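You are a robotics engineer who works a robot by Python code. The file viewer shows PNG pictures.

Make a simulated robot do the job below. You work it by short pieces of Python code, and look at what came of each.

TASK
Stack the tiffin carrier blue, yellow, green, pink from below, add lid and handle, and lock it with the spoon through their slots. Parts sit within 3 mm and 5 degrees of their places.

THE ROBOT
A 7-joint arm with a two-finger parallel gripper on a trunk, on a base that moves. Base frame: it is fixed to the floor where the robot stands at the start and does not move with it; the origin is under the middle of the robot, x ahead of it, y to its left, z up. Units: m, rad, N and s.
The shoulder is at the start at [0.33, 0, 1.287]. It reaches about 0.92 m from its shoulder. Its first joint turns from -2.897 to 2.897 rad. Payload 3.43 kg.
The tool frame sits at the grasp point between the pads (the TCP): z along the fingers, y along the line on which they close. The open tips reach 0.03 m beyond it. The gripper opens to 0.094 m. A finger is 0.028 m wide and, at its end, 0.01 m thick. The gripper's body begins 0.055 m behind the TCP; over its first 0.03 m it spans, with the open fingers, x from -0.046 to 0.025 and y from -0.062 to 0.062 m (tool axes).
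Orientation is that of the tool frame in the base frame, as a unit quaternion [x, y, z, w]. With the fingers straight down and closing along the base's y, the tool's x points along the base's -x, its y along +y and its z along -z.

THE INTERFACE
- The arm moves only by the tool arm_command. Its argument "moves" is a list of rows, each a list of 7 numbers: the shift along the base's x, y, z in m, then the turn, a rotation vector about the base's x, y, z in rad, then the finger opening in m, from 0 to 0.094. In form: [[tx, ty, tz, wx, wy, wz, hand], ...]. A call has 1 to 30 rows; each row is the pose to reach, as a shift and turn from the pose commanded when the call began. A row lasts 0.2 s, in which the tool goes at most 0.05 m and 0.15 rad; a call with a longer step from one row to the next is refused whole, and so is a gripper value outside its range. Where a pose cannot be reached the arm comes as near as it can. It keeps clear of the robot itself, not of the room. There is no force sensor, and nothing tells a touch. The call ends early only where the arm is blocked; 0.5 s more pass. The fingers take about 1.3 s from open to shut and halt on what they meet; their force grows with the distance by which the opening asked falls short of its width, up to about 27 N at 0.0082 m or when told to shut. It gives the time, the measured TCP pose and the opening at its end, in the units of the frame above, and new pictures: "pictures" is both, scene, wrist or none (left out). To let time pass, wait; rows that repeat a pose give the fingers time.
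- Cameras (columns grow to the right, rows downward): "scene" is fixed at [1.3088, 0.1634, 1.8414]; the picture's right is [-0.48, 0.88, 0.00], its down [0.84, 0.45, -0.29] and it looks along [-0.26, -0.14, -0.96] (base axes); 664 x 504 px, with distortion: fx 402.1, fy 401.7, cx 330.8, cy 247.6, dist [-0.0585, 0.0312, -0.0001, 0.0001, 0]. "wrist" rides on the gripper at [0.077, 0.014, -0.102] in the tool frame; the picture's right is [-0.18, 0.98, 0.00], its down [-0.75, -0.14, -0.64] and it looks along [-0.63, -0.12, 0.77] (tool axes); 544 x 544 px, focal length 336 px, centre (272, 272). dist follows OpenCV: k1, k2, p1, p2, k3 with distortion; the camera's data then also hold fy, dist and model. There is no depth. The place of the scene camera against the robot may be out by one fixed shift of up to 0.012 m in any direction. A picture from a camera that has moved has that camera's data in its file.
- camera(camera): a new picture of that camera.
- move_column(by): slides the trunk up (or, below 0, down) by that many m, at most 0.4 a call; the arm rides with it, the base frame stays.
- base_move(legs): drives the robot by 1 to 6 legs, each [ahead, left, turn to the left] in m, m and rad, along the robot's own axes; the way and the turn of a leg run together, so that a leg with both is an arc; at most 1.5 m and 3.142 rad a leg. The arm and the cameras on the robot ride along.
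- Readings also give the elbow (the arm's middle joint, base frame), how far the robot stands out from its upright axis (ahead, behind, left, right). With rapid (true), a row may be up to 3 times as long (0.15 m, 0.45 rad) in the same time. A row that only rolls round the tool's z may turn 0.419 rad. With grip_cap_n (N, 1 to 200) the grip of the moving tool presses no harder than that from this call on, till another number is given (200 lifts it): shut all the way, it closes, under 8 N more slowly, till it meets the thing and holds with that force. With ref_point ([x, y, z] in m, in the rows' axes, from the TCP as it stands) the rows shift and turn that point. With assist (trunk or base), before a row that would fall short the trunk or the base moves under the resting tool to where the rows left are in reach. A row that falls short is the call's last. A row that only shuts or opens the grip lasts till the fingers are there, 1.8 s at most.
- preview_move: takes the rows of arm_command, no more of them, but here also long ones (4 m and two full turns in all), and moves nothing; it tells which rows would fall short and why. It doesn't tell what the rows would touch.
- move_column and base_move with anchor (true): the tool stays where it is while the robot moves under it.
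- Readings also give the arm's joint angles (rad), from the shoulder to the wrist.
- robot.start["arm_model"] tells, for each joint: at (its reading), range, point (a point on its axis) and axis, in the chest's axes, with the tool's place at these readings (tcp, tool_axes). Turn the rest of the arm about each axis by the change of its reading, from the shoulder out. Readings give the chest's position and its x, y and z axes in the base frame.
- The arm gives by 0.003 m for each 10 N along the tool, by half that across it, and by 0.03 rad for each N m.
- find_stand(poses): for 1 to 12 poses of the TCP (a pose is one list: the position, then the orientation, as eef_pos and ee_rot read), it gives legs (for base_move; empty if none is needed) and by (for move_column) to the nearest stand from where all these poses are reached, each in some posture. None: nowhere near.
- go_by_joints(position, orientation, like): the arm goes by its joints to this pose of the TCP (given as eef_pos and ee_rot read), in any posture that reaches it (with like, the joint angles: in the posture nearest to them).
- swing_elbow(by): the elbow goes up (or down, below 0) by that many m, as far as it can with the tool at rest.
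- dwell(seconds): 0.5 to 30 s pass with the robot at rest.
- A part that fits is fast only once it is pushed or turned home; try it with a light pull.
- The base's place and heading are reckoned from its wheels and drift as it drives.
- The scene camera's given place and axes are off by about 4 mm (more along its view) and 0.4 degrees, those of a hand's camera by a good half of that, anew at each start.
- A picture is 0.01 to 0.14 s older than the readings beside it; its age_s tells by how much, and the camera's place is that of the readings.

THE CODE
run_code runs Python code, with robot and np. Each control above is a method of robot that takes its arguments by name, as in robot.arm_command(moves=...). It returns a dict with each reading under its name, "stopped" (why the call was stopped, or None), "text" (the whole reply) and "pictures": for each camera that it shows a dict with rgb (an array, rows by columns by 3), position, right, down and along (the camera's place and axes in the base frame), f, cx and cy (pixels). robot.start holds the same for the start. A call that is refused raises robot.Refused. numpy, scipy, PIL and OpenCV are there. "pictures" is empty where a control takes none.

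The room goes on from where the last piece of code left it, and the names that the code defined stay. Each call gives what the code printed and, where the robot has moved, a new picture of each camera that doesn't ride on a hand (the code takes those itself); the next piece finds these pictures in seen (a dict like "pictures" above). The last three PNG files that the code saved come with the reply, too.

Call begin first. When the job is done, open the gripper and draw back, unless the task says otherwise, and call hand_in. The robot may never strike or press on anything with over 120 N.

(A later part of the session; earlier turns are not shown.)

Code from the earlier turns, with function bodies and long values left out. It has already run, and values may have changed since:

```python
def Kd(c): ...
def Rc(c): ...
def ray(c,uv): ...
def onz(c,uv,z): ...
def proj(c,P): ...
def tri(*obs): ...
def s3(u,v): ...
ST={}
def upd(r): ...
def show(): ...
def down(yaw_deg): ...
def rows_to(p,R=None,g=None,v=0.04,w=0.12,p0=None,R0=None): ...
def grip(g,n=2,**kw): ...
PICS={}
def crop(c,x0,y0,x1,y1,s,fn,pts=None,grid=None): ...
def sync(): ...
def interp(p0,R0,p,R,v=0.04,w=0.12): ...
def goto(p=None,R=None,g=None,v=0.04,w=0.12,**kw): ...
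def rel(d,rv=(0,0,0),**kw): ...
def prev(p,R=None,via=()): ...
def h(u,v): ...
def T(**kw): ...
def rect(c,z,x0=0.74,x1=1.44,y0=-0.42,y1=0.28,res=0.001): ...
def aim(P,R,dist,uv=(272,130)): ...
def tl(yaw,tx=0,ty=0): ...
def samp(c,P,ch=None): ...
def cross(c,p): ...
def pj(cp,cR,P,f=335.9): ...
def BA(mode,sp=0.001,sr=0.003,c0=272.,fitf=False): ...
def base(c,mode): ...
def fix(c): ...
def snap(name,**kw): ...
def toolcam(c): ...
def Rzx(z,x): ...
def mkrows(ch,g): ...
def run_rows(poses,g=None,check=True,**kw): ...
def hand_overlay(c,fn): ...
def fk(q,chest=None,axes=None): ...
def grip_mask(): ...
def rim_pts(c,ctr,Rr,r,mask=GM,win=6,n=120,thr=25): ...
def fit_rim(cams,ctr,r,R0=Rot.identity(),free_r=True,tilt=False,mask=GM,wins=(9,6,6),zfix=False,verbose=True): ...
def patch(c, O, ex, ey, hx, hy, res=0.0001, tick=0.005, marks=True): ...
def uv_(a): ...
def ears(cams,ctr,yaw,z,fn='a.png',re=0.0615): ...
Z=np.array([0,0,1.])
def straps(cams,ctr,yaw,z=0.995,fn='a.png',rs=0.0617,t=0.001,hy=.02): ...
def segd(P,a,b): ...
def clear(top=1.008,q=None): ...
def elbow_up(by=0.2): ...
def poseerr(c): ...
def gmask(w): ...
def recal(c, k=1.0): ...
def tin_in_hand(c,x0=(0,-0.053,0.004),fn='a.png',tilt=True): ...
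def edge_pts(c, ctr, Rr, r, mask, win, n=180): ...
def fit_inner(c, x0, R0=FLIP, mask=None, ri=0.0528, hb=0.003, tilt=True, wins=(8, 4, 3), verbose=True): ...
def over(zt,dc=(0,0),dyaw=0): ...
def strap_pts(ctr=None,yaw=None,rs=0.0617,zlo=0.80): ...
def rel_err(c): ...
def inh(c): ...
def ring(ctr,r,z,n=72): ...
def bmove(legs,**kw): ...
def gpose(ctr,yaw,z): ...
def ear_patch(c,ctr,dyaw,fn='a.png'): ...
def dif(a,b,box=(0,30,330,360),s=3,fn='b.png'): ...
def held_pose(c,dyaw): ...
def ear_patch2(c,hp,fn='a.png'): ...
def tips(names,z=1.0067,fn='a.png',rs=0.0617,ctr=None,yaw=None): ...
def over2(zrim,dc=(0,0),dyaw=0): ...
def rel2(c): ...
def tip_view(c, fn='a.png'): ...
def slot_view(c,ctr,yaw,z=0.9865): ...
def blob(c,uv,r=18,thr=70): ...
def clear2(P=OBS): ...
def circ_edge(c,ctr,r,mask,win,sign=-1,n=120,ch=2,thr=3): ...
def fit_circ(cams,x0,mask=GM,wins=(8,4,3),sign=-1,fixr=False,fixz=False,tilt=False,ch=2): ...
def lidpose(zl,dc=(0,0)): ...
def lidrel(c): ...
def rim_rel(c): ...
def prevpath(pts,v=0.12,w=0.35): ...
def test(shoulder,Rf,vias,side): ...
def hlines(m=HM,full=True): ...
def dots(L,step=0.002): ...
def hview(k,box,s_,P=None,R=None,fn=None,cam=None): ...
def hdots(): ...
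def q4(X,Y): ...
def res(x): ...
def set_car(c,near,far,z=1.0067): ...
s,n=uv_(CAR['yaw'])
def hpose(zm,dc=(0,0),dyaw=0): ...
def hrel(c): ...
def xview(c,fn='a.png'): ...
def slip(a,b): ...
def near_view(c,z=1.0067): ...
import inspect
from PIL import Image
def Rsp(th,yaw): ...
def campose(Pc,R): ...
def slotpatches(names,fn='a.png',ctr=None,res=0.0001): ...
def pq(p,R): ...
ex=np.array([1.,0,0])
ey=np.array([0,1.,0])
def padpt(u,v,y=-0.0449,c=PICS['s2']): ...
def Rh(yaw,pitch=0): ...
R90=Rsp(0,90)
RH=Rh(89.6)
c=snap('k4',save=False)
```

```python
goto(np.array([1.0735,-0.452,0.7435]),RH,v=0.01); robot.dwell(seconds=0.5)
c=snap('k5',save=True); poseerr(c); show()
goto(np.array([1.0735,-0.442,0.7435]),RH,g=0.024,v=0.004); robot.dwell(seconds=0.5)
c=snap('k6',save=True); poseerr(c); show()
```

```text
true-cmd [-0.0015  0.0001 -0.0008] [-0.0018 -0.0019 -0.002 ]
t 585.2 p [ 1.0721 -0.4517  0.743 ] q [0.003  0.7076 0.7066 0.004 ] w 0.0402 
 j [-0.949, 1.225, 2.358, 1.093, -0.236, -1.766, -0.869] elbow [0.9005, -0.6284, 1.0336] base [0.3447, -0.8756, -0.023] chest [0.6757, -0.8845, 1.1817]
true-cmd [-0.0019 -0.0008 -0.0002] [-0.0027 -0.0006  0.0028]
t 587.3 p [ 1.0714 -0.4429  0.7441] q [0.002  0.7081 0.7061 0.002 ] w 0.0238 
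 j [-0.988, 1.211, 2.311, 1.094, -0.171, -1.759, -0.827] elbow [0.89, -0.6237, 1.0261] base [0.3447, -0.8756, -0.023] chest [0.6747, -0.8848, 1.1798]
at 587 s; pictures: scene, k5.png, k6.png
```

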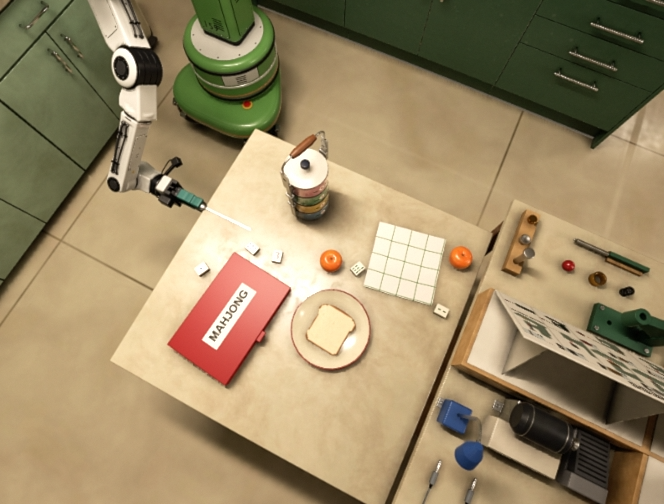

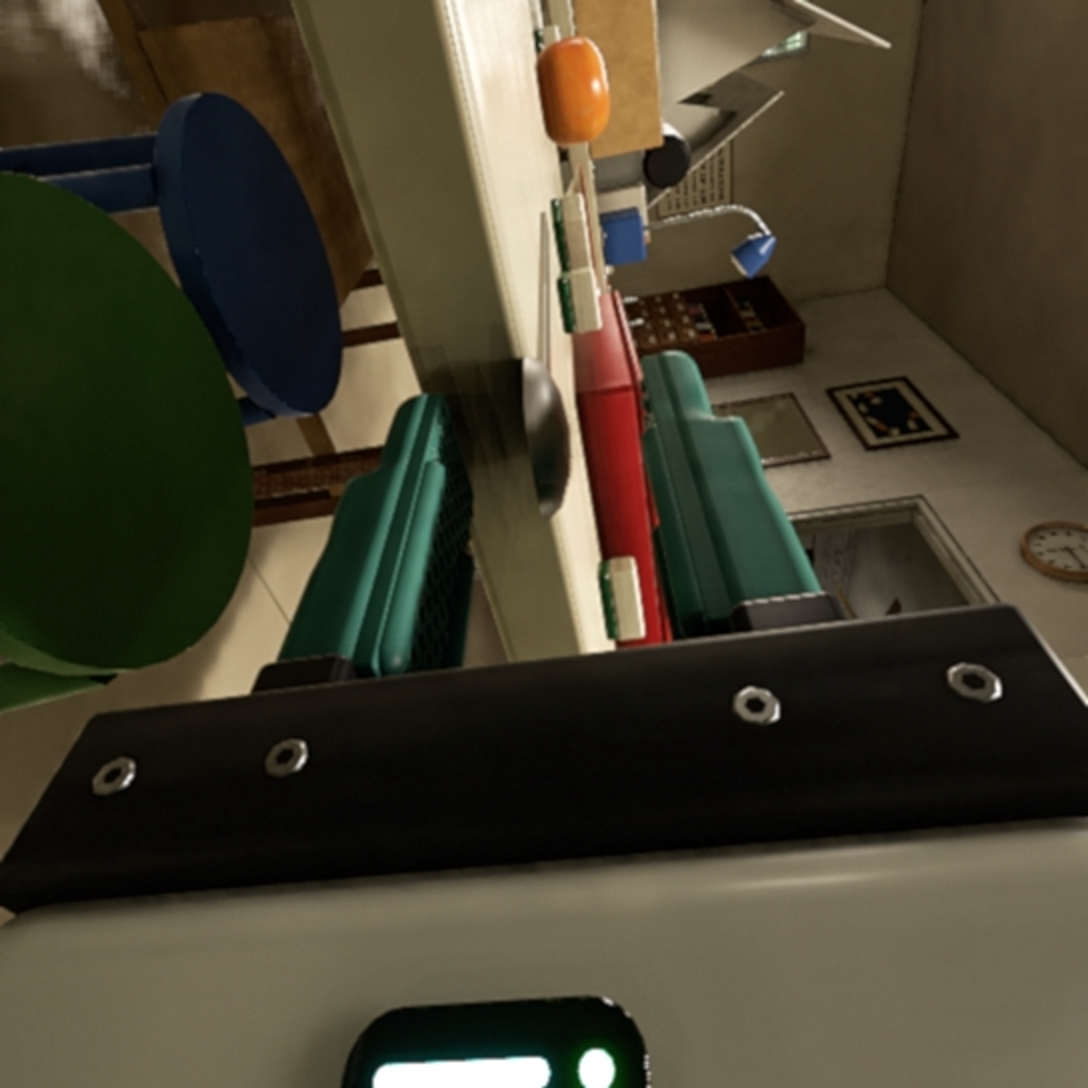

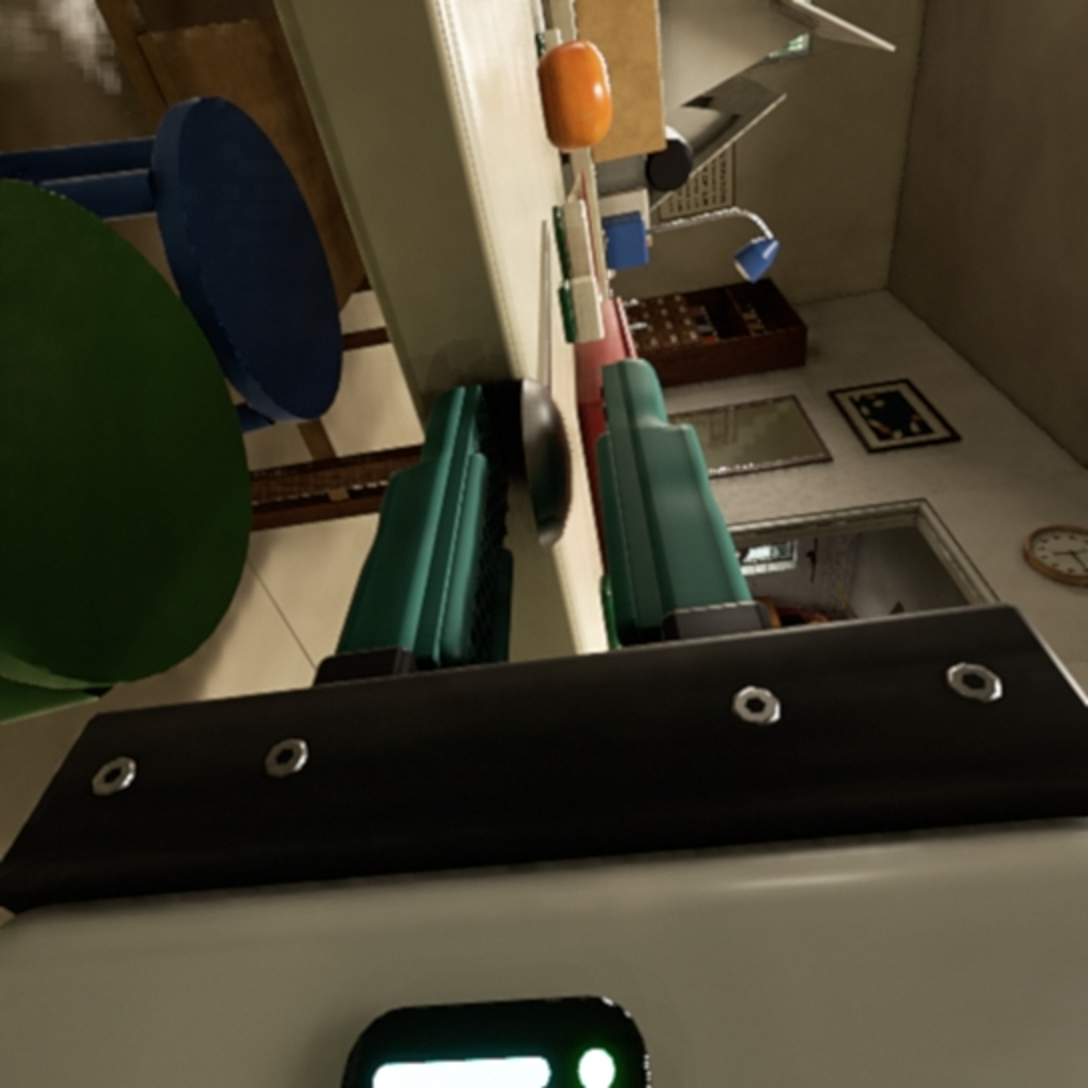

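```python
goto(np.array([1.0742,-0.4412,0.7445]),RH,g=0.014,v=0.002); robot.dwell(seconds=0.5)
c=snap('k7',save=False); poseerr(c)
grip(0.0,n=4,grip_cap_n=12); show()
c=snap('k8',save=True); poseerr(c)
a=np.hstack([np.array(Image.fromarray(PICS[k]['rgb'][90:290,240:310]).resize((350,1000),Image.BICUBIC)) for k in ('k6','k7','k8')])
Image.fromarray(a).save('a.png')
```

```text
true-cmd [-0.0021 -0.0004 -0.0015] [-0.0036  0.0003  0.0022]
t 590.9 p [ 1.0717 -0.4422  0.7434] q [0.001  0.7041 0.7101 0.001 ] w 0.0087 
 j [-0.984, 1.21, 2.311, 1.084, -0.166, -1.763, -0.827] elbow [0.893, -0.6227, 1.0251] base [0.3447, -0.8756, -0.023] chest [0.6746, -0.8848, 1.1798]
true-cmd [-0.0024 -0.0003 -0.0004] [ 0.0086 -0.0009  0.0041]
at 592 s; pictures: scene, k8.png, a.png
```

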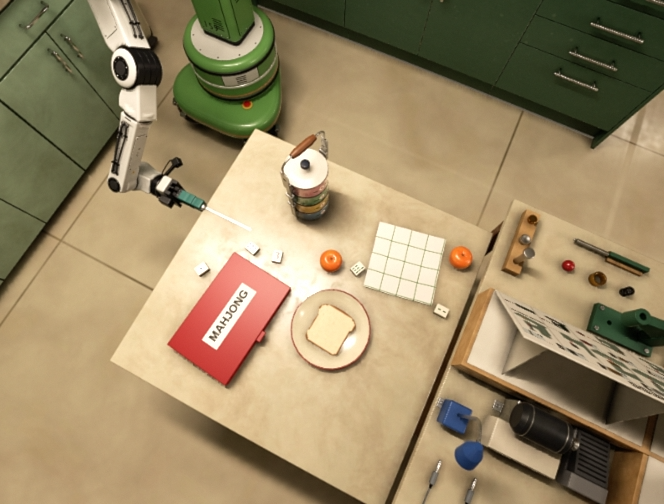

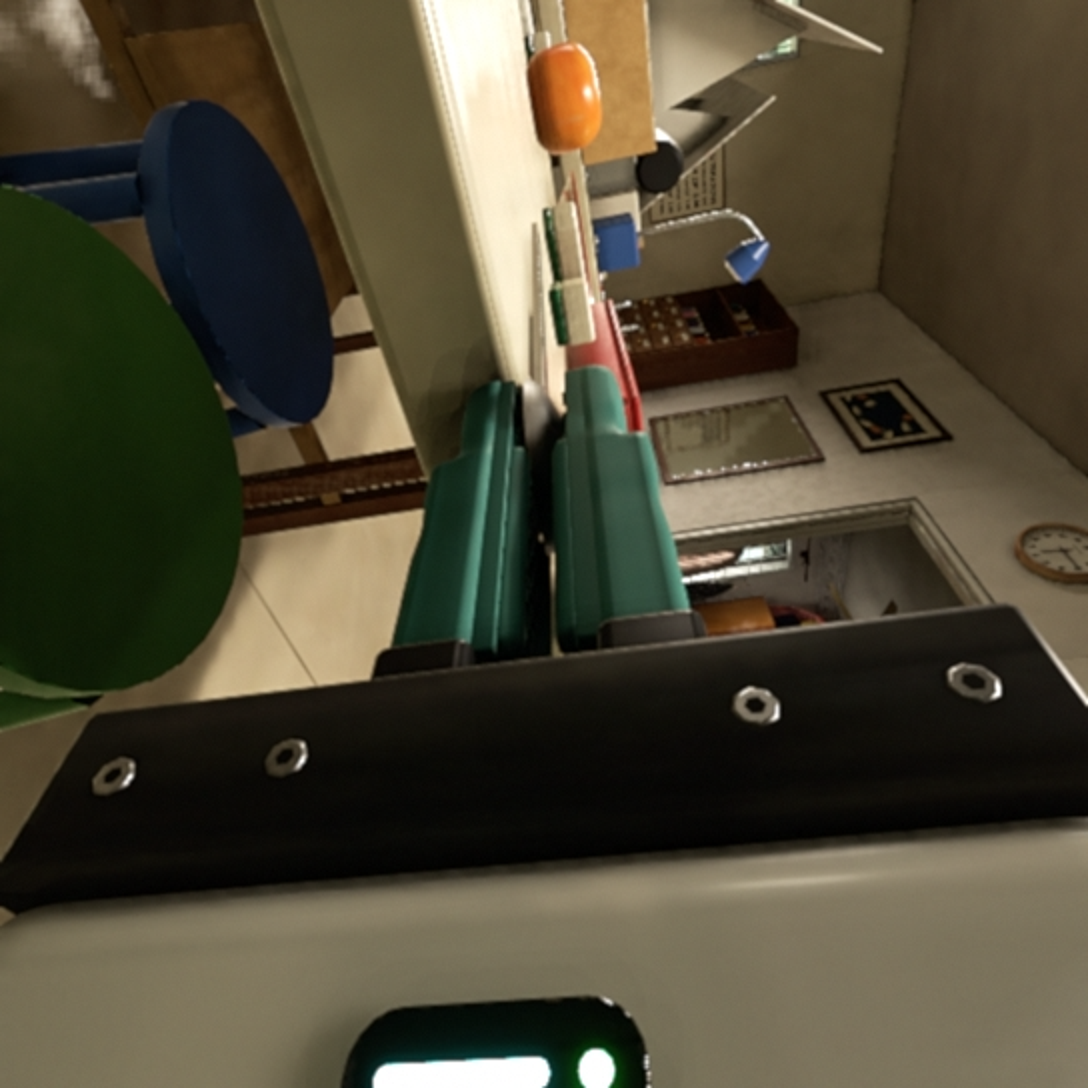

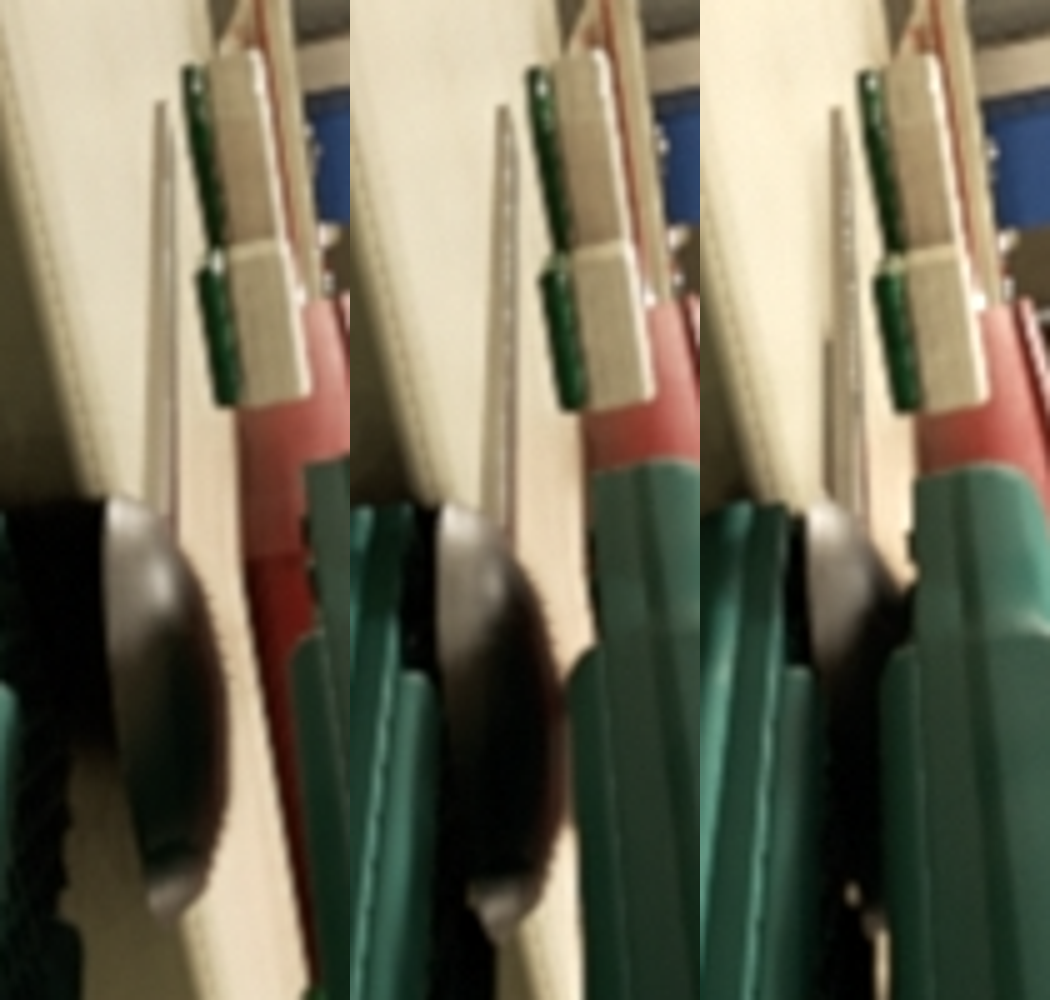

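```python
ks=[]
for i,z in enumerate((0.748,0.753,0.760,0.772)):
    goto(np.array([1.0742,-0.4412,z]),RH,v=0.003)
    c=snap('l%d'%i,save=False); ks.append('l%d'%i); poseerr(c); print(ST['w'])
def strip(ks,box=(235,90,305,290),sc=5,fn='a.png'):
    x0,y0,x1,y1=box
    a=np.hstack([np.array(Image.fromarray(PICS[k]['rgb'][y0:y1,x0:x1]).resize(((x1-x0)*sc,(y1-y0)*sc),Image.BICUBIC)) for k in ks])
    Image.fromarray(a).save(fn)
strip(ks)
```

```text
true-cmd [-0.0009  0.0001 -0.0003] [ 0.0085 -0.0001  0.0038]
0.0086
true-cmd [-0.0001 -0.0016  0.0011] [ 0.0064 -0.0004  0.0032]
0.0083
true-cmd [-0.0024 -0.0005 -0.0006] [ 0.0001 -0.0002  0.0023]
0.0077
true-cmd [ 0.     -0.0014 -0.0008] [-0.0002  0.0009  0.0023]
0.0077
at 598 s; pictures: scene, a.png
```

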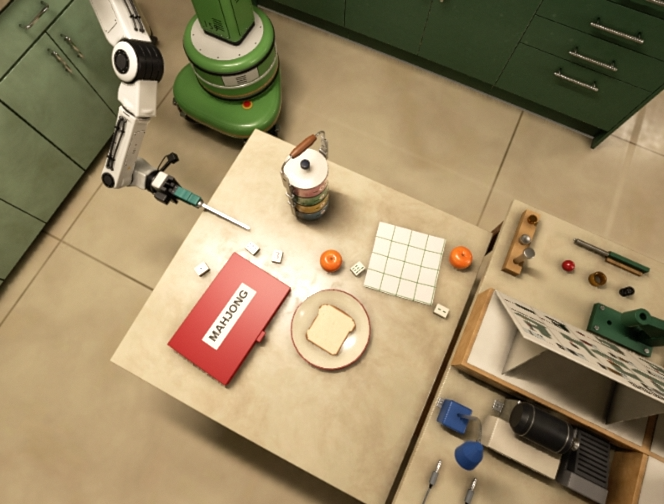

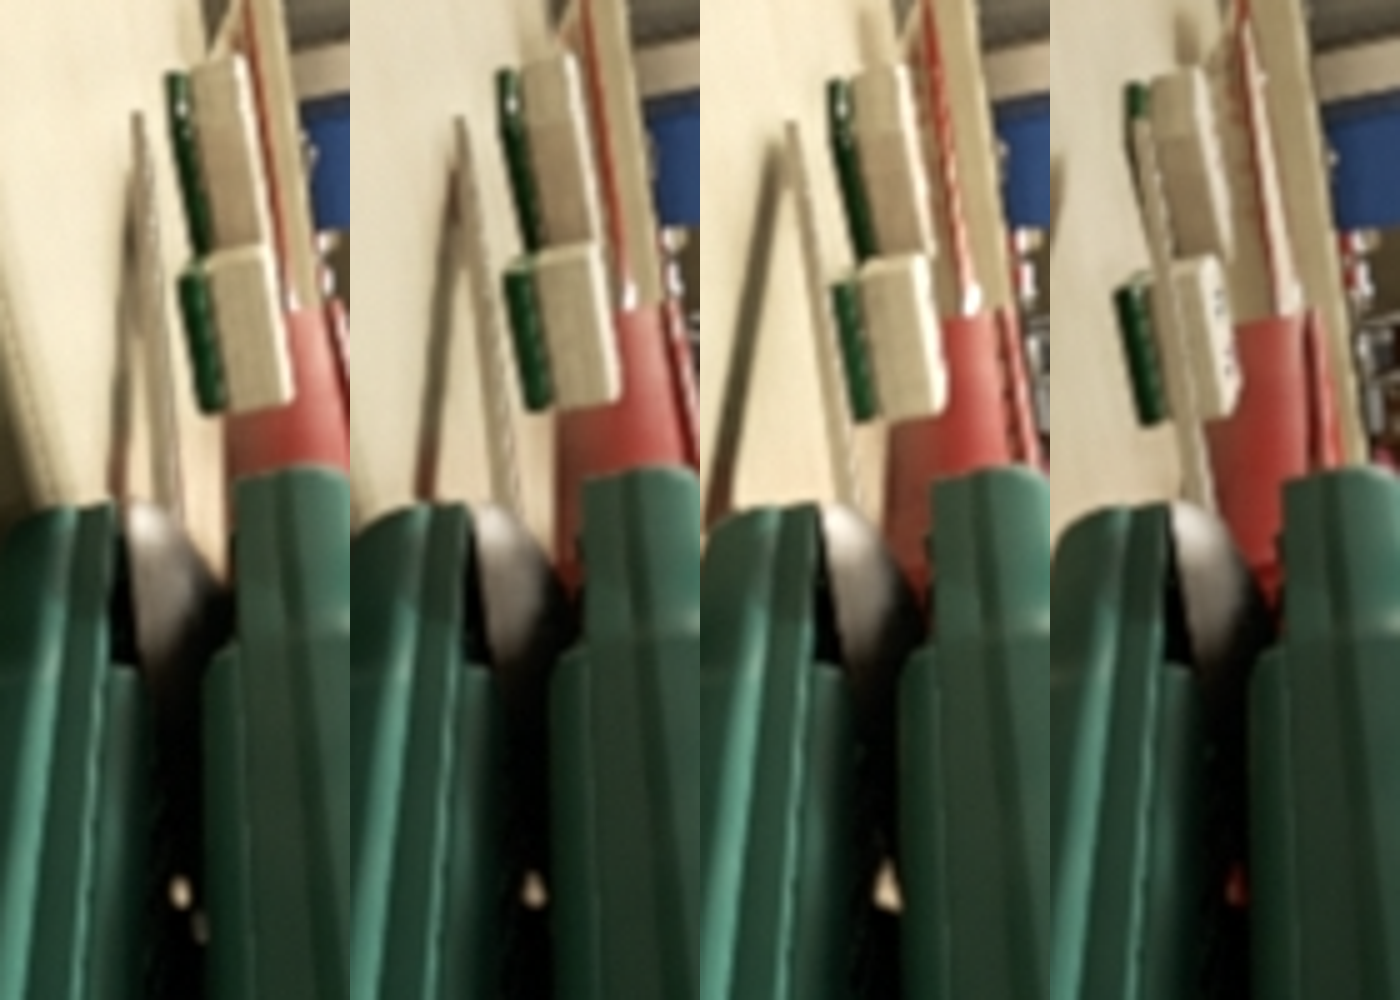

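```python
grip(0.0,n=3,grip_cap_n=25); show()
c=snap('l4',save=False)
goto(np.array([1.0742,-0.43,0.80]),RH,v=0.01); c=snap('l5',save=False)
goto(np.array([1.0742,-0.43,0.85]),RH,v=0.01); c=snap('l6',save=True); show()
strip(['l3','l4','l5','l6'])
```

```text
t 598.4 p [ 1.0746 -0.4426  0.7709] q [0.003  0.7071 0.7071 0.001 ] w 0.0077 
 j [-1.016, 1.278, 2.307, 1.196, -0.19, -1.803, -0.808] elbow [0.8873, -0.6084, 1.0502] base [0.3447, -0.8756, -0.023] chest [0.6747, -0.8848, 1.1798]
t 602.9 p [ 1.0706 -0.4319  0.8498] q [0.003  0.7071 0.7071 0.001 ] w 0.0077 
 j [-1.1, 1.454, 2.281, 1.426, -0.241, -1.868, -0.757] elbow [0.874, -0.5746, 1.113] base [0.3447, -0.8756, -0.023] chest [0.6747, -0.8848, 1.1798]
at 603 s; pictures: scene, l6.png, a.png
```

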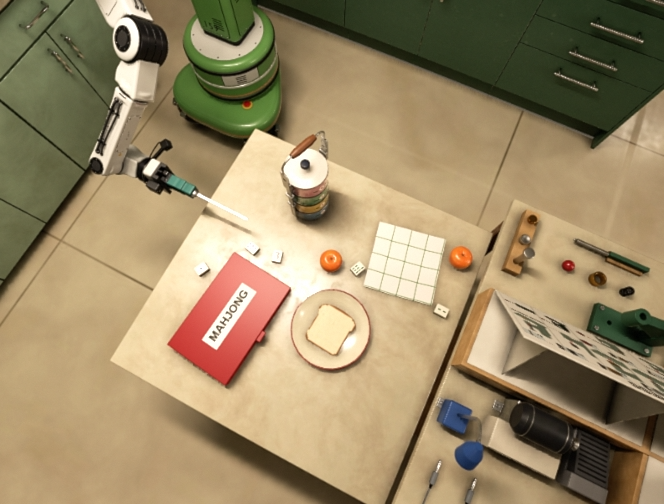

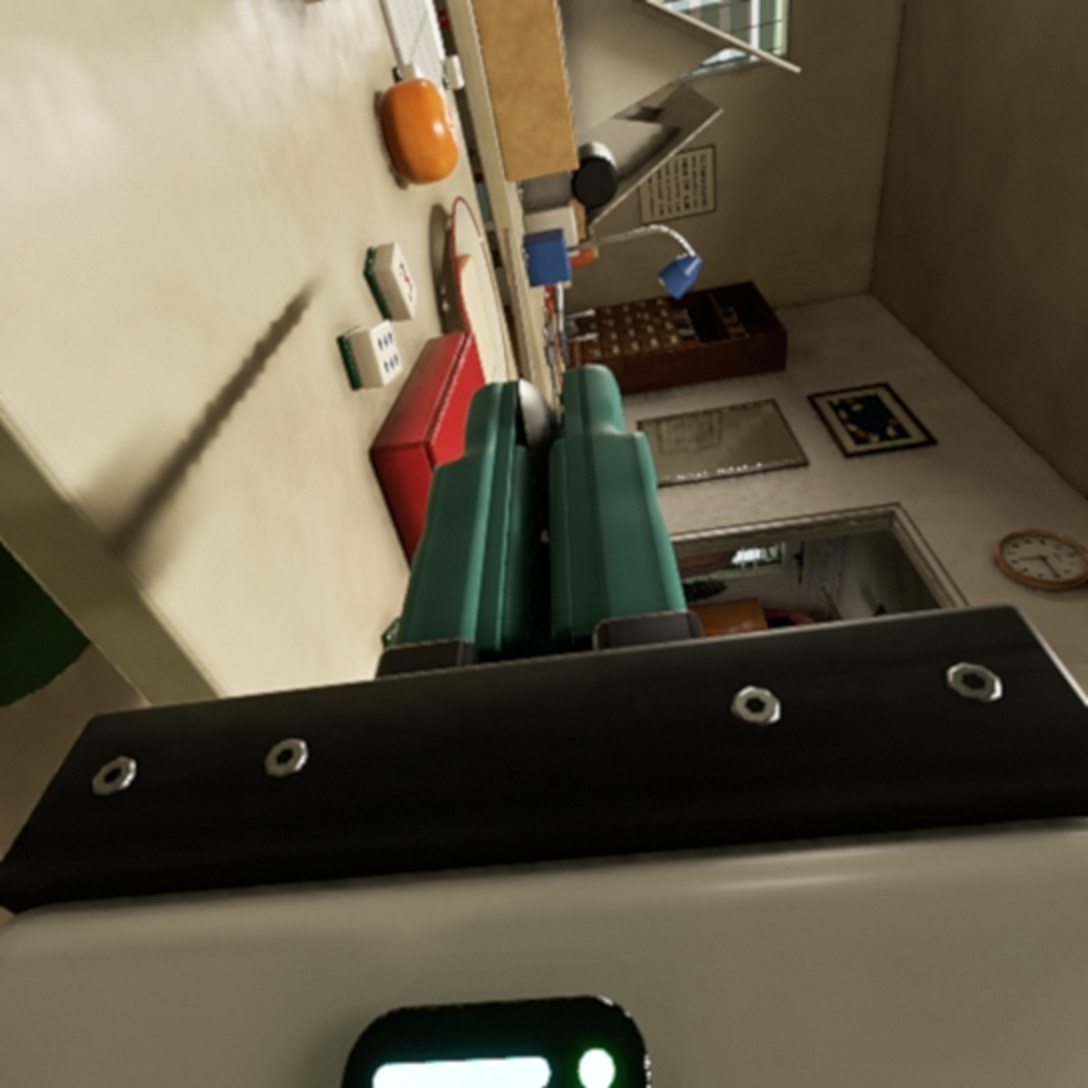

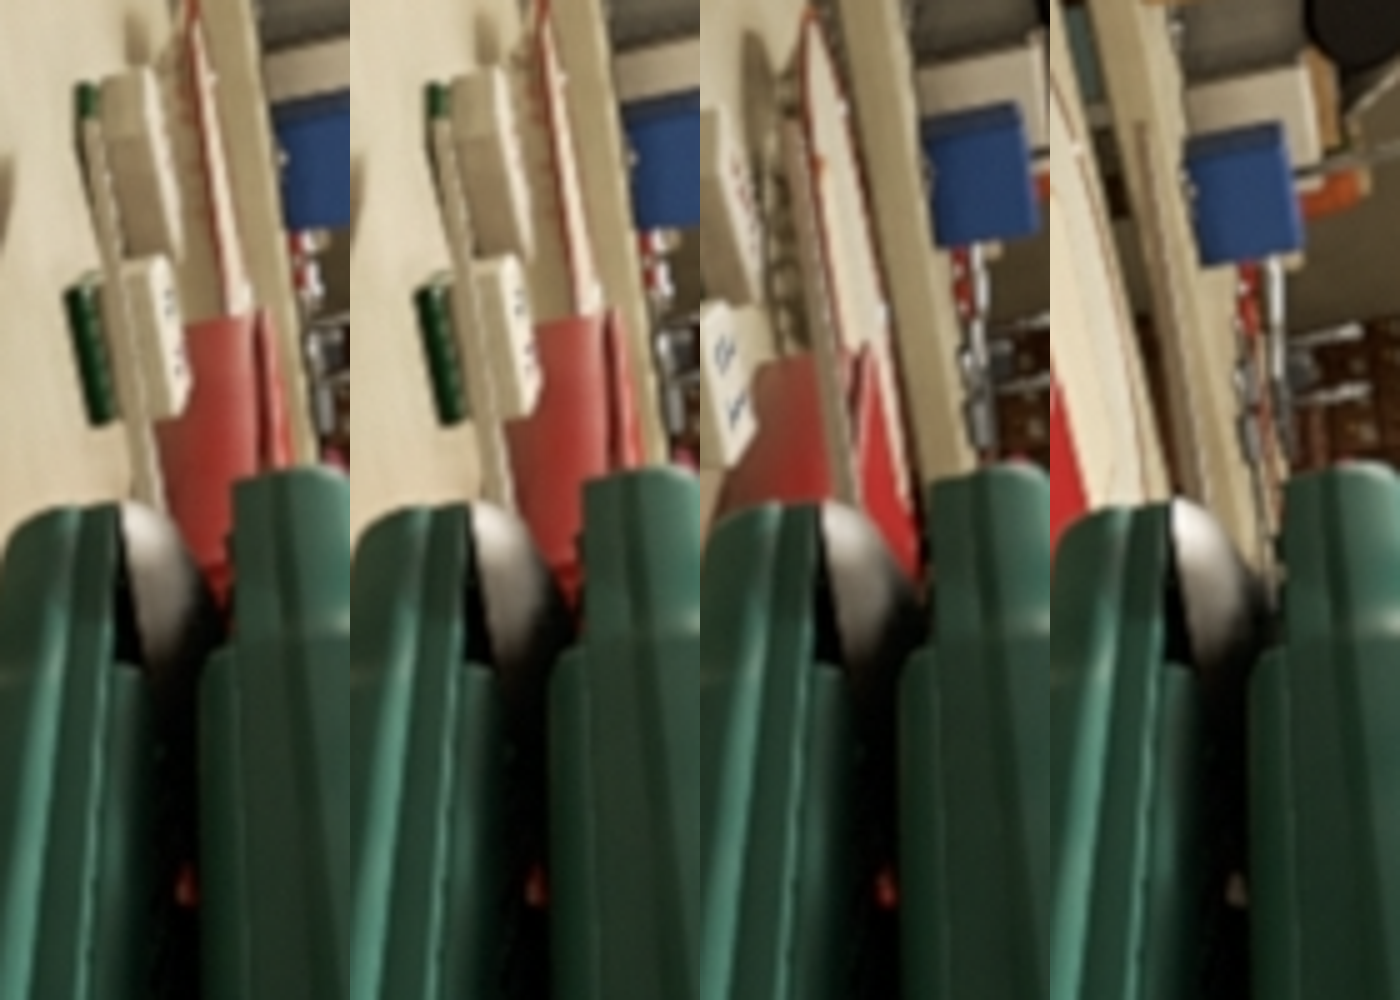

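```python
q1=np.array([1.07,-0.52,0.86]); q2=np.array([1.03,-0.56,0.88]); q3=np.array([0.90,-0.53,0.92])
print(prevpath([(np.array([1.07,-0.48,0.85]),Rh(60)),(q1,Rh(30)),(q2,Rh(0)),(q3,Rh(-25))]))
```

```text
(8, 'every row is in reach')
at 603 s; pictures: scene
```

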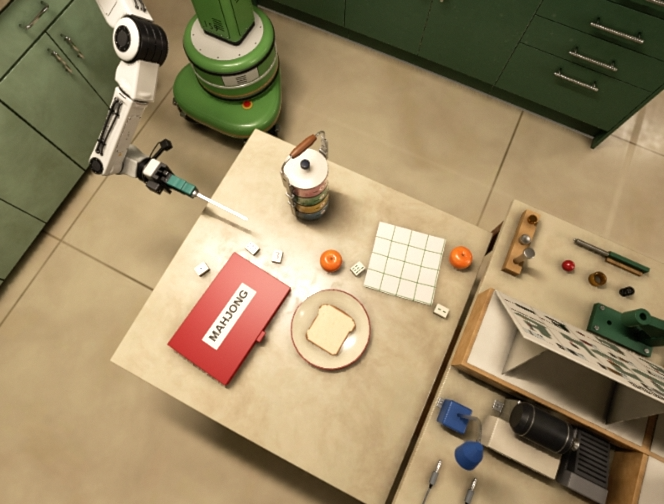

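```python
ks=[]
for i,(p,R) in enumerate([(np.array([1.07,-0.48,0.85]),Rh(60)),(q1,Rh(30)),(q2,Rh(0)),(q3,Rh(-25))]):
    goto(p,R,v=0.02,w=0.06); clear(top=1.07)
    snap('m%d'%i,save=False); ks.append('m%d'%i)
show()
strip(ks,box=(235,95,295,215),sc=6)
```

```text
clear {'upper': 0.706, 'fore': 0.442, 'hp': 0.457, 'hm': 0.431, 'fp': 0.488, 'fm': 0.431} elbow [ 0.6997 -0.8729  0.8079] a6 [ 0.7457 -0.43   -0.509 ] j [-1.588, -0.042, 0.737, 1.937, 0.599, -0.386, 1.037]
clear {'upper': 0.717, 'fore': 0.415, 'hp': 0.43, 'hm': 0.419, 'fp': 0.441, 'fm': 0.419} elbow [ 0.6837 -0.8783  0.8069] a6 [ 0.1091 -0.183   0.977 ] j [-1.07, -0.072, 0.127, 1.724, -1.363, -0.405, 2.927]
clear {'upper': 0.693, 'fore': 0.372, 'hp': 0.387, 'hm': 0.377, 'fp': 0.397, 'fm': 0.377} elbow [ 0.6878 -0.8548  0.8083] a6 [-0.0004 -0.1506  0.9886] j [-1.145, -0.012, -0.026, 1.721, -1.51, -1.152, 2.991]
clear {'upper': 0.601, 'fore': 0.298, 'hp': 0.313, 'hm': 0.298, 'fp': 0.328, 'fm': 0.298} elbow [ 0.6977 -0.7609  0.8289] a6 [-0.0893 -0.1967  0.9764] j [-1.351, 0.246, -0.187, 1.532, -1.604, -1.951, 2.923]
t 617.2 p [ 0.8981 -0.53    0.9215] q [0.598 0.38  0.378 0.596] w 0.0077 
 j [-1.351, 0.244, -0.187, 1.532, -1.604, -1.95, 2.923] elbow [0.6971, -0.7584, 0.8272] base [0.3447, -0.8756, -0.023] chest [0.6746, -0.8848, 1.1794]
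at 617 s; pictures: scene, a.png
```

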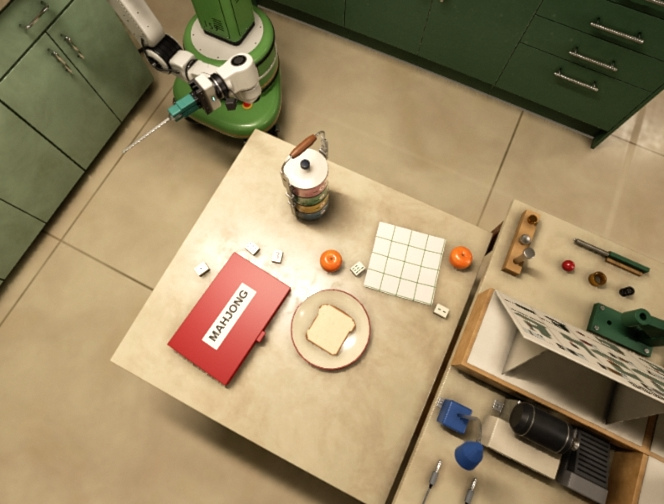

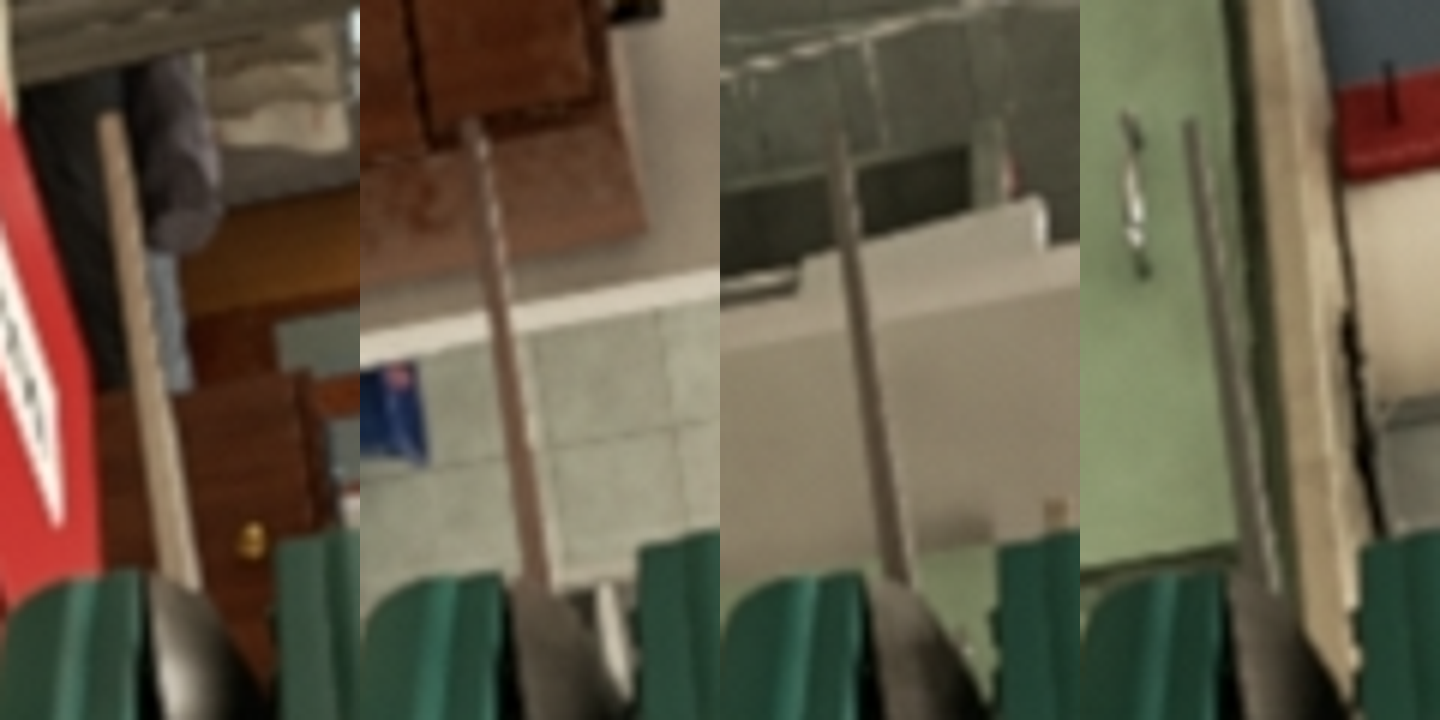

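```python
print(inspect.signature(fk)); 
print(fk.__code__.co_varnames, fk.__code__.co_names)
r0=robot.dwell(seconds=0.5); print([k for k in r0.keys()])
print({k:r0[k] for k in r0 if k not in('text','pictures')})
AM=robot.start['arm_model']
from scipy.spatial.transform import Rotation as Rot
from scipy.optimize import least_squares
def fk2(q,chest,yawb=0.0):
    Rm=np.eye(3); t=np.zeros(3); pts=[]
    for i in range(7):
        a=np.array(AM['axis'][i]); p=np.array(AM['point'][i])
        pts.append(Rm@p+t)
        Ri_=Rot.from_rotvec(a/np.linalg.norm(a)*(q[i]-AM['at'][i])).as_matrix()
        t=Rm@(p-Ri_@p)+t; Rm=Rm@Ri_
    Rb=Rot.from_euler('z',yawb).as_matrix()
    P=Rb@(Rm@np.array(AM['tcp'])+t)+chest
    Rt=Rb@Rm@np.array(AM['tool_axes']).T
    return P,Rt,[Rb@p+chest for p in pts]
P,Rt,pts=fk2([-1.351, 0.244, -0.187, 1.532, -1.604, -1.95, 2.923],np.array([0.6746,-0.8848,1.1794]),-0.023)
print(P,Rot.from_matrix(Rt).as_quat(),np.round(pts,3))
```

```text
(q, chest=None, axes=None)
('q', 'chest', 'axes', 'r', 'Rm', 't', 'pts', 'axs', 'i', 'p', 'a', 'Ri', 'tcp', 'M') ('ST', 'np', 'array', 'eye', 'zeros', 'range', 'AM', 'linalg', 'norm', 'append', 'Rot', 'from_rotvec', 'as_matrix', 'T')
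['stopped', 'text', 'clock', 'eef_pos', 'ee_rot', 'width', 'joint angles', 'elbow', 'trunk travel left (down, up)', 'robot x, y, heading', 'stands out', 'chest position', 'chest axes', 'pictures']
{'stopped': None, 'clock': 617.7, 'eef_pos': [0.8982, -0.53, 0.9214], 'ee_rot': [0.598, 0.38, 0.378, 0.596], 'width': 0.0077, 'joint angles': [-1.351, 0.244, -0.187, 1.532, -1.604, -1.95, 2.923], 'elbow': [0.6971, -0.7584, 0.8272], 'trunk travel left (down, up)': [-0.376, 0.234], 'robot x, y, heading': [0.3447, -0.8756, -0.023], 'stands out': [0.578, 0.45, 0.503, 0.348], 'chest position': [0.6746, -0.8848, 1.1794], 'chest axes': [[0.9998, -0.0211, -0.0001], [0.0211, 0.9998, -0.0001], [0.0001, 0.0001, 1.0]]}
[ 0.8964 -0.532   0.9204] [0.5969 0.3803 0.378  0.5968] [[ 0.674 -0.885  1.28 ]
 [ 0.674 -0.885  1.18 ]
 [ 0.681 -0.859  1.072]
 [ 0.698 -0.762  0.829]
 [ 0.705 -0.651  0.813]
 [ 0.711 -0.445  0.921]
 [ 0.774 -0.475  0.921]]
at 618 s; pictures: scene
```

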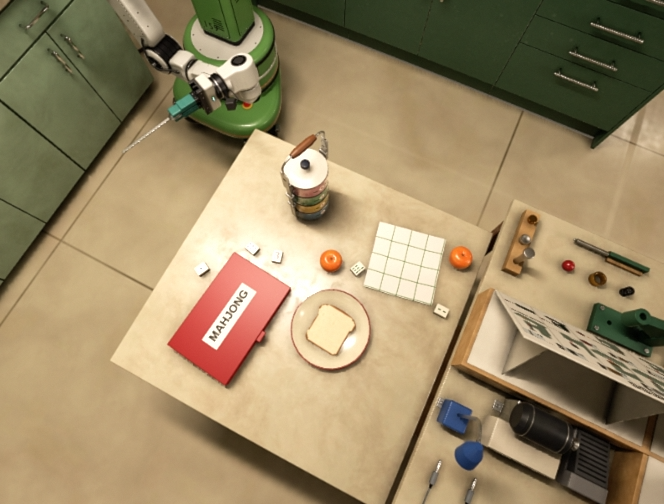

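```python
RNG=np.array(AM['range'])
def ik(P,R,chest,yawb,q0,w0=0.003):
    Rm=R.as_matrix()
    def f(q):
        p,Rt,_=fk2(q,chest,yawb)
        return np.r_[p-P,0.3*Rot.from_matrix(Rt@Rm.T).as_rotvec(),w0*(q-q0)]
    o=least_squares(f,np.clip(q0,RNG[:,0]+.01,RNG[:,1]-.01),bounds=(RNG[:,0],RNG[:,1]))
    return o.x,np.linalg.norm(o.fun[:6])
RI=Rh(-18.2,-4.5)
Cn=np.array([0.9215,-0.132,0.99])
for base in [(0.06,-0.40),(0.10,-0.45),(0.05,-0.30)]:
    ch=np.array([base[0]+0.33,base[1],1.25])
    for q0 in ([-2.0,1.2,1.5,1.6,1.0,1.1,0.1],[-1.4,0.3,0.2,1.5,1.5,1.5,-0.2]):
        q=np.array(q0)
        for ds in (-0.30,-0.20,-0.11):
            q,e=ik(Cn+ds*s,RI,ch,-0.02,q)
            print(base,ds,np.round(q,2),round(e,4),np.round(fk2(q,ch,-0.02)[2][3],2))
```

```text
(0.06, -0.4) -0.3 [-2.49  0.92  1.66  1.87  0.64  0.92 -0.09] 0.0 [ 0.18 -0.19  1.02]
(0.06, -0.4) -0.2 [-2.29  0.9   1.67  1.91  0.71  0.68 -0.12] 0.0 [ 0.23 -0.16  1.02]
(0.06, -0.4) -0.11 [-2.05  0.89  1.64  1.88  0.77  0.49 -0.15] 0.0 [ 0.3  -0.13  1.01]
(0.06, -0.4) -0.3 [-1.57  0.16  0.08  1.95  1.38  1.7  -0.56] 0.0 [ 0.4  -0.3   0.89]
(0.06, -0.4) -0.2 [-1.42  0.14  0.2   1.98  1.51  1.47 -0.55] 0.0 [ 0.41 -0.31  0.89]
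(0.06, -0.4) -0.11 [-1.28  0.18  0.29  1.94  1.61  1.26 -0.54] 0.0 [ 0.43 -0.31  0.89]
(0.1, -0.45) -0.3 [-2.46  0.92  1.54  1.7   0.6   1.11 -0.07] 0.0 [ 0.23 -0.23  1.03]
(0.1, -0.45) -0.2 [-2.31  0.89  1.57  1.78  0.67  0.87 -0.1 ] 0.0 [ 0.27 -0.21  1.02]
(0.1, -0.45) -0.11 [-2.12  0.88  1.56  1.79  0.73  0.68 -0.13] 0.0 [ 0.32 -0.18  1.01]
(0.1, -0.45) -0.3 [-1.65  0.29  0.07  1.78  1.33  1.79 -0.53] 0.0 [ 0.42 -0.31  0.91]
(0.1, -0.45) -0.2 [-1.5   0.24  0.16  1.86  1.43  1.58 -0.52] 0.0 [ 0.45 -0.33  0.9 ]
(0.1, -0.45) -0.11 [-1.36  0.24  0.24  1.85  1.52  1.38 -0.51] 0.0 [ 0.47 -0.33  0.9 ]
(0.05, -0.3) -0.3 [-2.62  0.98  1.91  2.17  0.64  0.67 -0.03] 0.0001 [ 0.14 -0.11  1.03]
(0.05, -0.3) -0.2 [-2.33  0.97  1.91  2.18  0.72  0.38 -0.07] 0.0 [ 0.2  -0.06  1.03]
(0.05, -0.3) -0.11 [-2.03  0.97  1.86  2.11  0.74  0.16 -0.09] 0.0 [ 0.29 -0.01  1.03]
(0.05, -0.3) -0.3 [-1.5  -0.09  0.07  2.24  1.42  1.66 -0.6 ] 0.0 [ 0.38 -0.3   0.88]
(0.05, -0.3) -0.2 [-1.35 -0.09  0.24  2.24  1.61  1.4  -0.58] 0.0 [ 0.39 -0.3   0.88]
(0.05, -0.3) -0.11 [-1.21 -0.02  0.39  2.17  1.77  1.16 -0.6 ] 0.0 [ 0.4  -0.28  0.88]
at 618 s; pictures: none, as the robot has not moved
```

```python
r=robot.move_column(by=0.07); upd(r); sync()
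r=bmove([[-0.25,0.20,0]])
r0=robot.dwell(seconds=0.5); qn=np.array(r0['joint angles']); ch=np.array(r0['chest position']); yb=r0['robot x, y, heading'][2]
def jpath(qa,qb,N=9):
    for t in np.linspace(0,1,N):
        P,Rt,pts=fk2(qa+(qb-qa)*t,ch,yb)
        print(round(t,2),'tcp',np.round(P,2),'tip',np.round(P+0.2*Rt[:,2],2),'y',np.round(Rt[:,1],2),'elb',np.round(pts[3],2))
Pt=ch+np.array([0.21,0.36,-0.25])
qt,e=ik(Pt,Rh(-20),ch,yb,np.array([-2.3,0.9,1.55,1.75,0.62,1.1,-0.1])); print(np.round(qt,2),e)
jpath(qn,qt)
```

```text
t 622.6 p [ 0.6395 -0.3132  0.9918] q [0.5957 0.3828 0.3808 0.5947] w 0.0077 
 j [-1.379, 0.244, -0.15, 1.532, -1.611, -1.943, 2.923] elbow [0.4414, -0.5403, 0.8969] base [0.0899, -0.6685, -0.013] chest [0.4205, -0.6665, 1.2499]
[0.578, 0.45, 0.503, 0.309]
[-2.56  0.99  1.66  1.93  0.66  0.98 -0.15] 2.4029604538522245e-05
0.0 tcp [ 0.64 -0.31  0.99] tip [ 0.82 -0.4   0.99] y [0. 0. 1.] elb [ 0.44 -0.54  0.9 ]
0.12 tcp [ 0.69 -0.22  1.  ] tip [ 0.88 -0.23  0.94] y [0.26 0.23 0.94] elb [ 0.43 -0.51  0.91]
0.25 tcp [ 0.69 -0.13  1.02] tip [ 0.87 -0.06  0.94] y [0.21 0.38 0.9 ] elb [ 0.41 -0.48  0.93]
0.38 tcp [ 0.67 -0.06  1.07] tip [0.81 0.08 1.02] y [0.   0.29 0.96] elb [ 0.39 -0.46  0.94]
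0.5 tcp [ 0.66 -0.04  1.13] tip [0.76 0.13 1.15] y [-0.19  0.01  0.98] elb [ 0.36 -0.44  0.96]
0.62 tcp [ 0.66 -0.07  1.19] tip [0.77 0.08 1.27] y [-0.34 -0.27  0.9 ] elb [ 0.32 -0.43  0.98]
0.75 tcp [ 0.68 -0.13  1.18] tip [ 0.82 -0.05  1.29] y [-0.43 -0.34  0.83] elb [ 0.27 -0.43  1.  ]
0.88 tcp [ 0.68 -0.22  1.11] tip [ 0.86 -0.22  1.19] y [-0.37 -0.21  0.91] elb [ 0.23 -0.44  1.02]
1.0 tcp [ 0.63 -0.31  1.  ] tip [ 0.82 -0.37  1.  ] y [-0.  0.  1.] elb [ 0.19 -0.46  1.04]
at 623 s; pictures: scene
```

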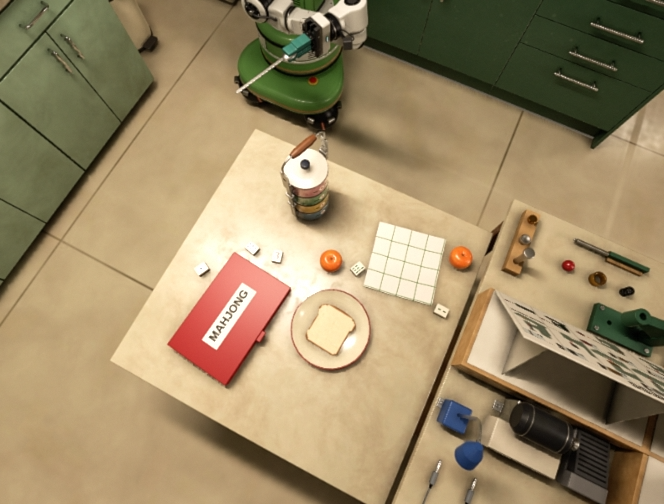

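```python
pf=np.array([1.02,-0.70,0.98])
print(prevpath([(np.array([0.78,-0.52,0.98]),Rh(-20)),(np.array([0.95,-0.62,0.98]),Rh(-15))]))
print(prevpath([(np.array([0.78,-0.52,0.98]),Rh(-20)),(pf,Rh(-20))]))
qa=qn.copy()
for P,yw in [([0.78,-0.52,0.98],-20),([0.87,-0.58,0.98],-18),([0.95,-0.62,0.98],-15),(pf,-20)]:
    qa,e=ik(np.array(P),Rh(yw),ch,yb,qa); print(np.round(qa,2),round(e,4))
```

```text
(5, 'every row is in reach')
(6, 'every row is in reach')
[-1.19 -0.22  0.21  2.01 -1.47 -1.35  2.91] 0.0
[-1.08 -0.17  0.42  1.96 -1.35 -0.99  2.86] 0.0
[-0.94 -0.02  0.57  1.83 -1.24 -0.66  2.75] 0.0
[-0.73  0.19  0.66  1.63 -1.22 -0.44  2.63] 0.0
at 623 s; pictures: scene
```

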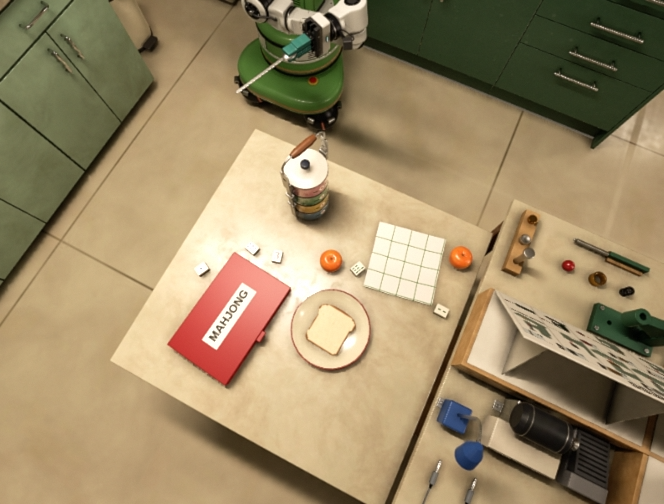

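```python
goto(np.array([0.78,-0.52,0.98]),Rh(-20),v=0.03,w=0.06); show()
goto(pf,Rh(-20),v=0.03,w=0.06); show()
r0=robot.dwell(seconds=0.5); qn=np.array(r0['joint angles']); ch=np.array(r0['chest position']); yb=r0['robot x, y, heading'][2]
qf=qn.copy(); qf[4]+=np.pi if qn[4]<0 else -np.pi; qf[5]*=-1; qf[6]-=np.pi
qt,e=ik(pf,Rh(-20),ch,yb,qf); print(np.round(qn,2),np.round(qt,2),e)
jpath(qn,qt)
```

```text
t 625.2 p [ 0.7801 -0.5218  0.9788] q [0.5791 0.407  0.406  0.5781] w 0.0077 
 j [-1.063, -0.213, 0.098, 2.009, -1.485, -1.312, 2.904] elbow [0.4039, -0.7046, 0.8789] base [0.09, -0.6685, -0.013] chest [0.4206, -0.6665, 1.2499]
t 628.5 p [ 1.0201 -0.6978  0.9792] q [0.5793 0.4072 0.4052 0.5783] w 0.0077 
 j [-0.714, 0.185, 0.627, 1.637, -1.213, -0.457, 2.628] elbow [0.5087, -0.6226, 0.8914] base [0.09, -0.6685, -0.013] chest [0.4204, -0.6675, 1.249]
[-0.71  0.18  0.63  1.64 -1.21 -0.46  2.63] [-0.5   0.13  0.59  1.94  2.61  0.52 -1.18] 0.00013503812314117987
0.0 tcp [ 1.02 -0.7   0.98] tip [ 1.21 -0.77  0.98] y [ 0. -0.  1.] elb [ 0.51 -0.62  0.89]
0.12 tcp [ 1.03 -0.7   0.97] tip [ 1.23 -0.73  0.96] y [0.03 0.02 1.  ] elb [ 0.51 -0.62  0.89]
0.25 tcp [ 1.04 -0.69  0.97] tip [ 1.24 -0.69  0.98] y [-0.07  0.04  1.  ] elb [ 0.51 -0.63  0.89]
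0.38 tcp [ 1.04 -0.69  0.98] tip [ 1.23 -0.69  1.03] y [-0.23  0.05  0.97] elb [ 0.51 -0.63  0.89]
0.5 tcp [ 1.03 -0.7   1.  ] tip [ 1.22 -0.71  1.07] y [-0.36  0.06  0.93] elb [ 0.51 -0.64  0.89]
0.62 tcp [ 1.03 -0.72  1.  ] tip [ 1.21 -0.76  1.08] y [-0.4   0.08  0.91] elb [ 0.5  -0.64  0.89]
0.75 tcp [ 1.02 -0.73  1.  ] tip [ 1.2  -0.8   1.07] y [-0.34  0.07  0.94] elb [ 0.5  -0.64  0.89]
0.88 tcp [ 1.02 -0.72  0.99] tip [ 1.2  -0.81  1.02] y [-0.19  0.03  0.98] elb [ 0.5  -0.65  0.89]
1.0 tcp [ 1.02 -0.7   0.98] tip [ 1.21 -0.77  0.98] y [-0.  0.  1.] elb [ 0.5  -0.65  0.89]
at 629 s; pictures: scene
```

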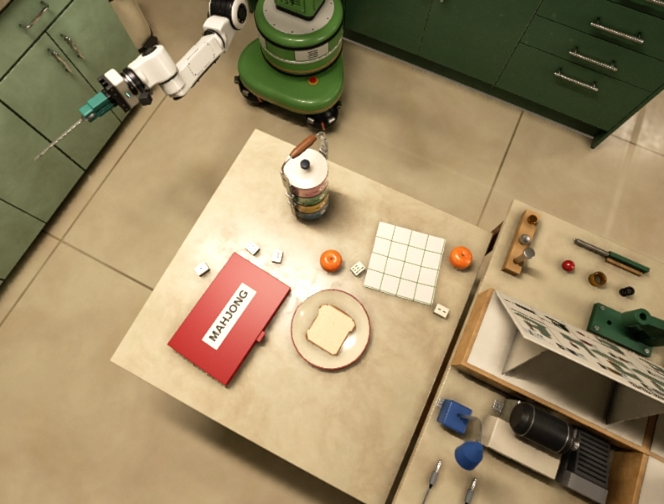

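```python
r=robot.go_by_joints(position=list(map(float,pf)),orientation=list(map(float,Rh(-20).as_quat())),like=list(map(float,qt)))
print(r['text'][:300]); upd(r); sync(); show()
c=snap('m4',save=False)
strip(['m3','m4'],box=(235,95,295,215),sc=6)
print(prevpath([(np.array([0.85,-0.56,0.99]),Rh(-20)),(np.array([0.68,-0.36,1.0]),Rh(-20)),(np.array([0.63,-0.27,1.0]),Rh(-20))]))
```

```text
Traceback (most recent call last):
  File "code133", line 1, in <module>
    r=robot.go_by_joints(position=list(map(float,pf)),orientation=list(map(float,Rh(-20).as_quat())),like=list(map(float,qt)))
Refused: it found no way there; nothing moved
at 629 s; pictures: scene
```

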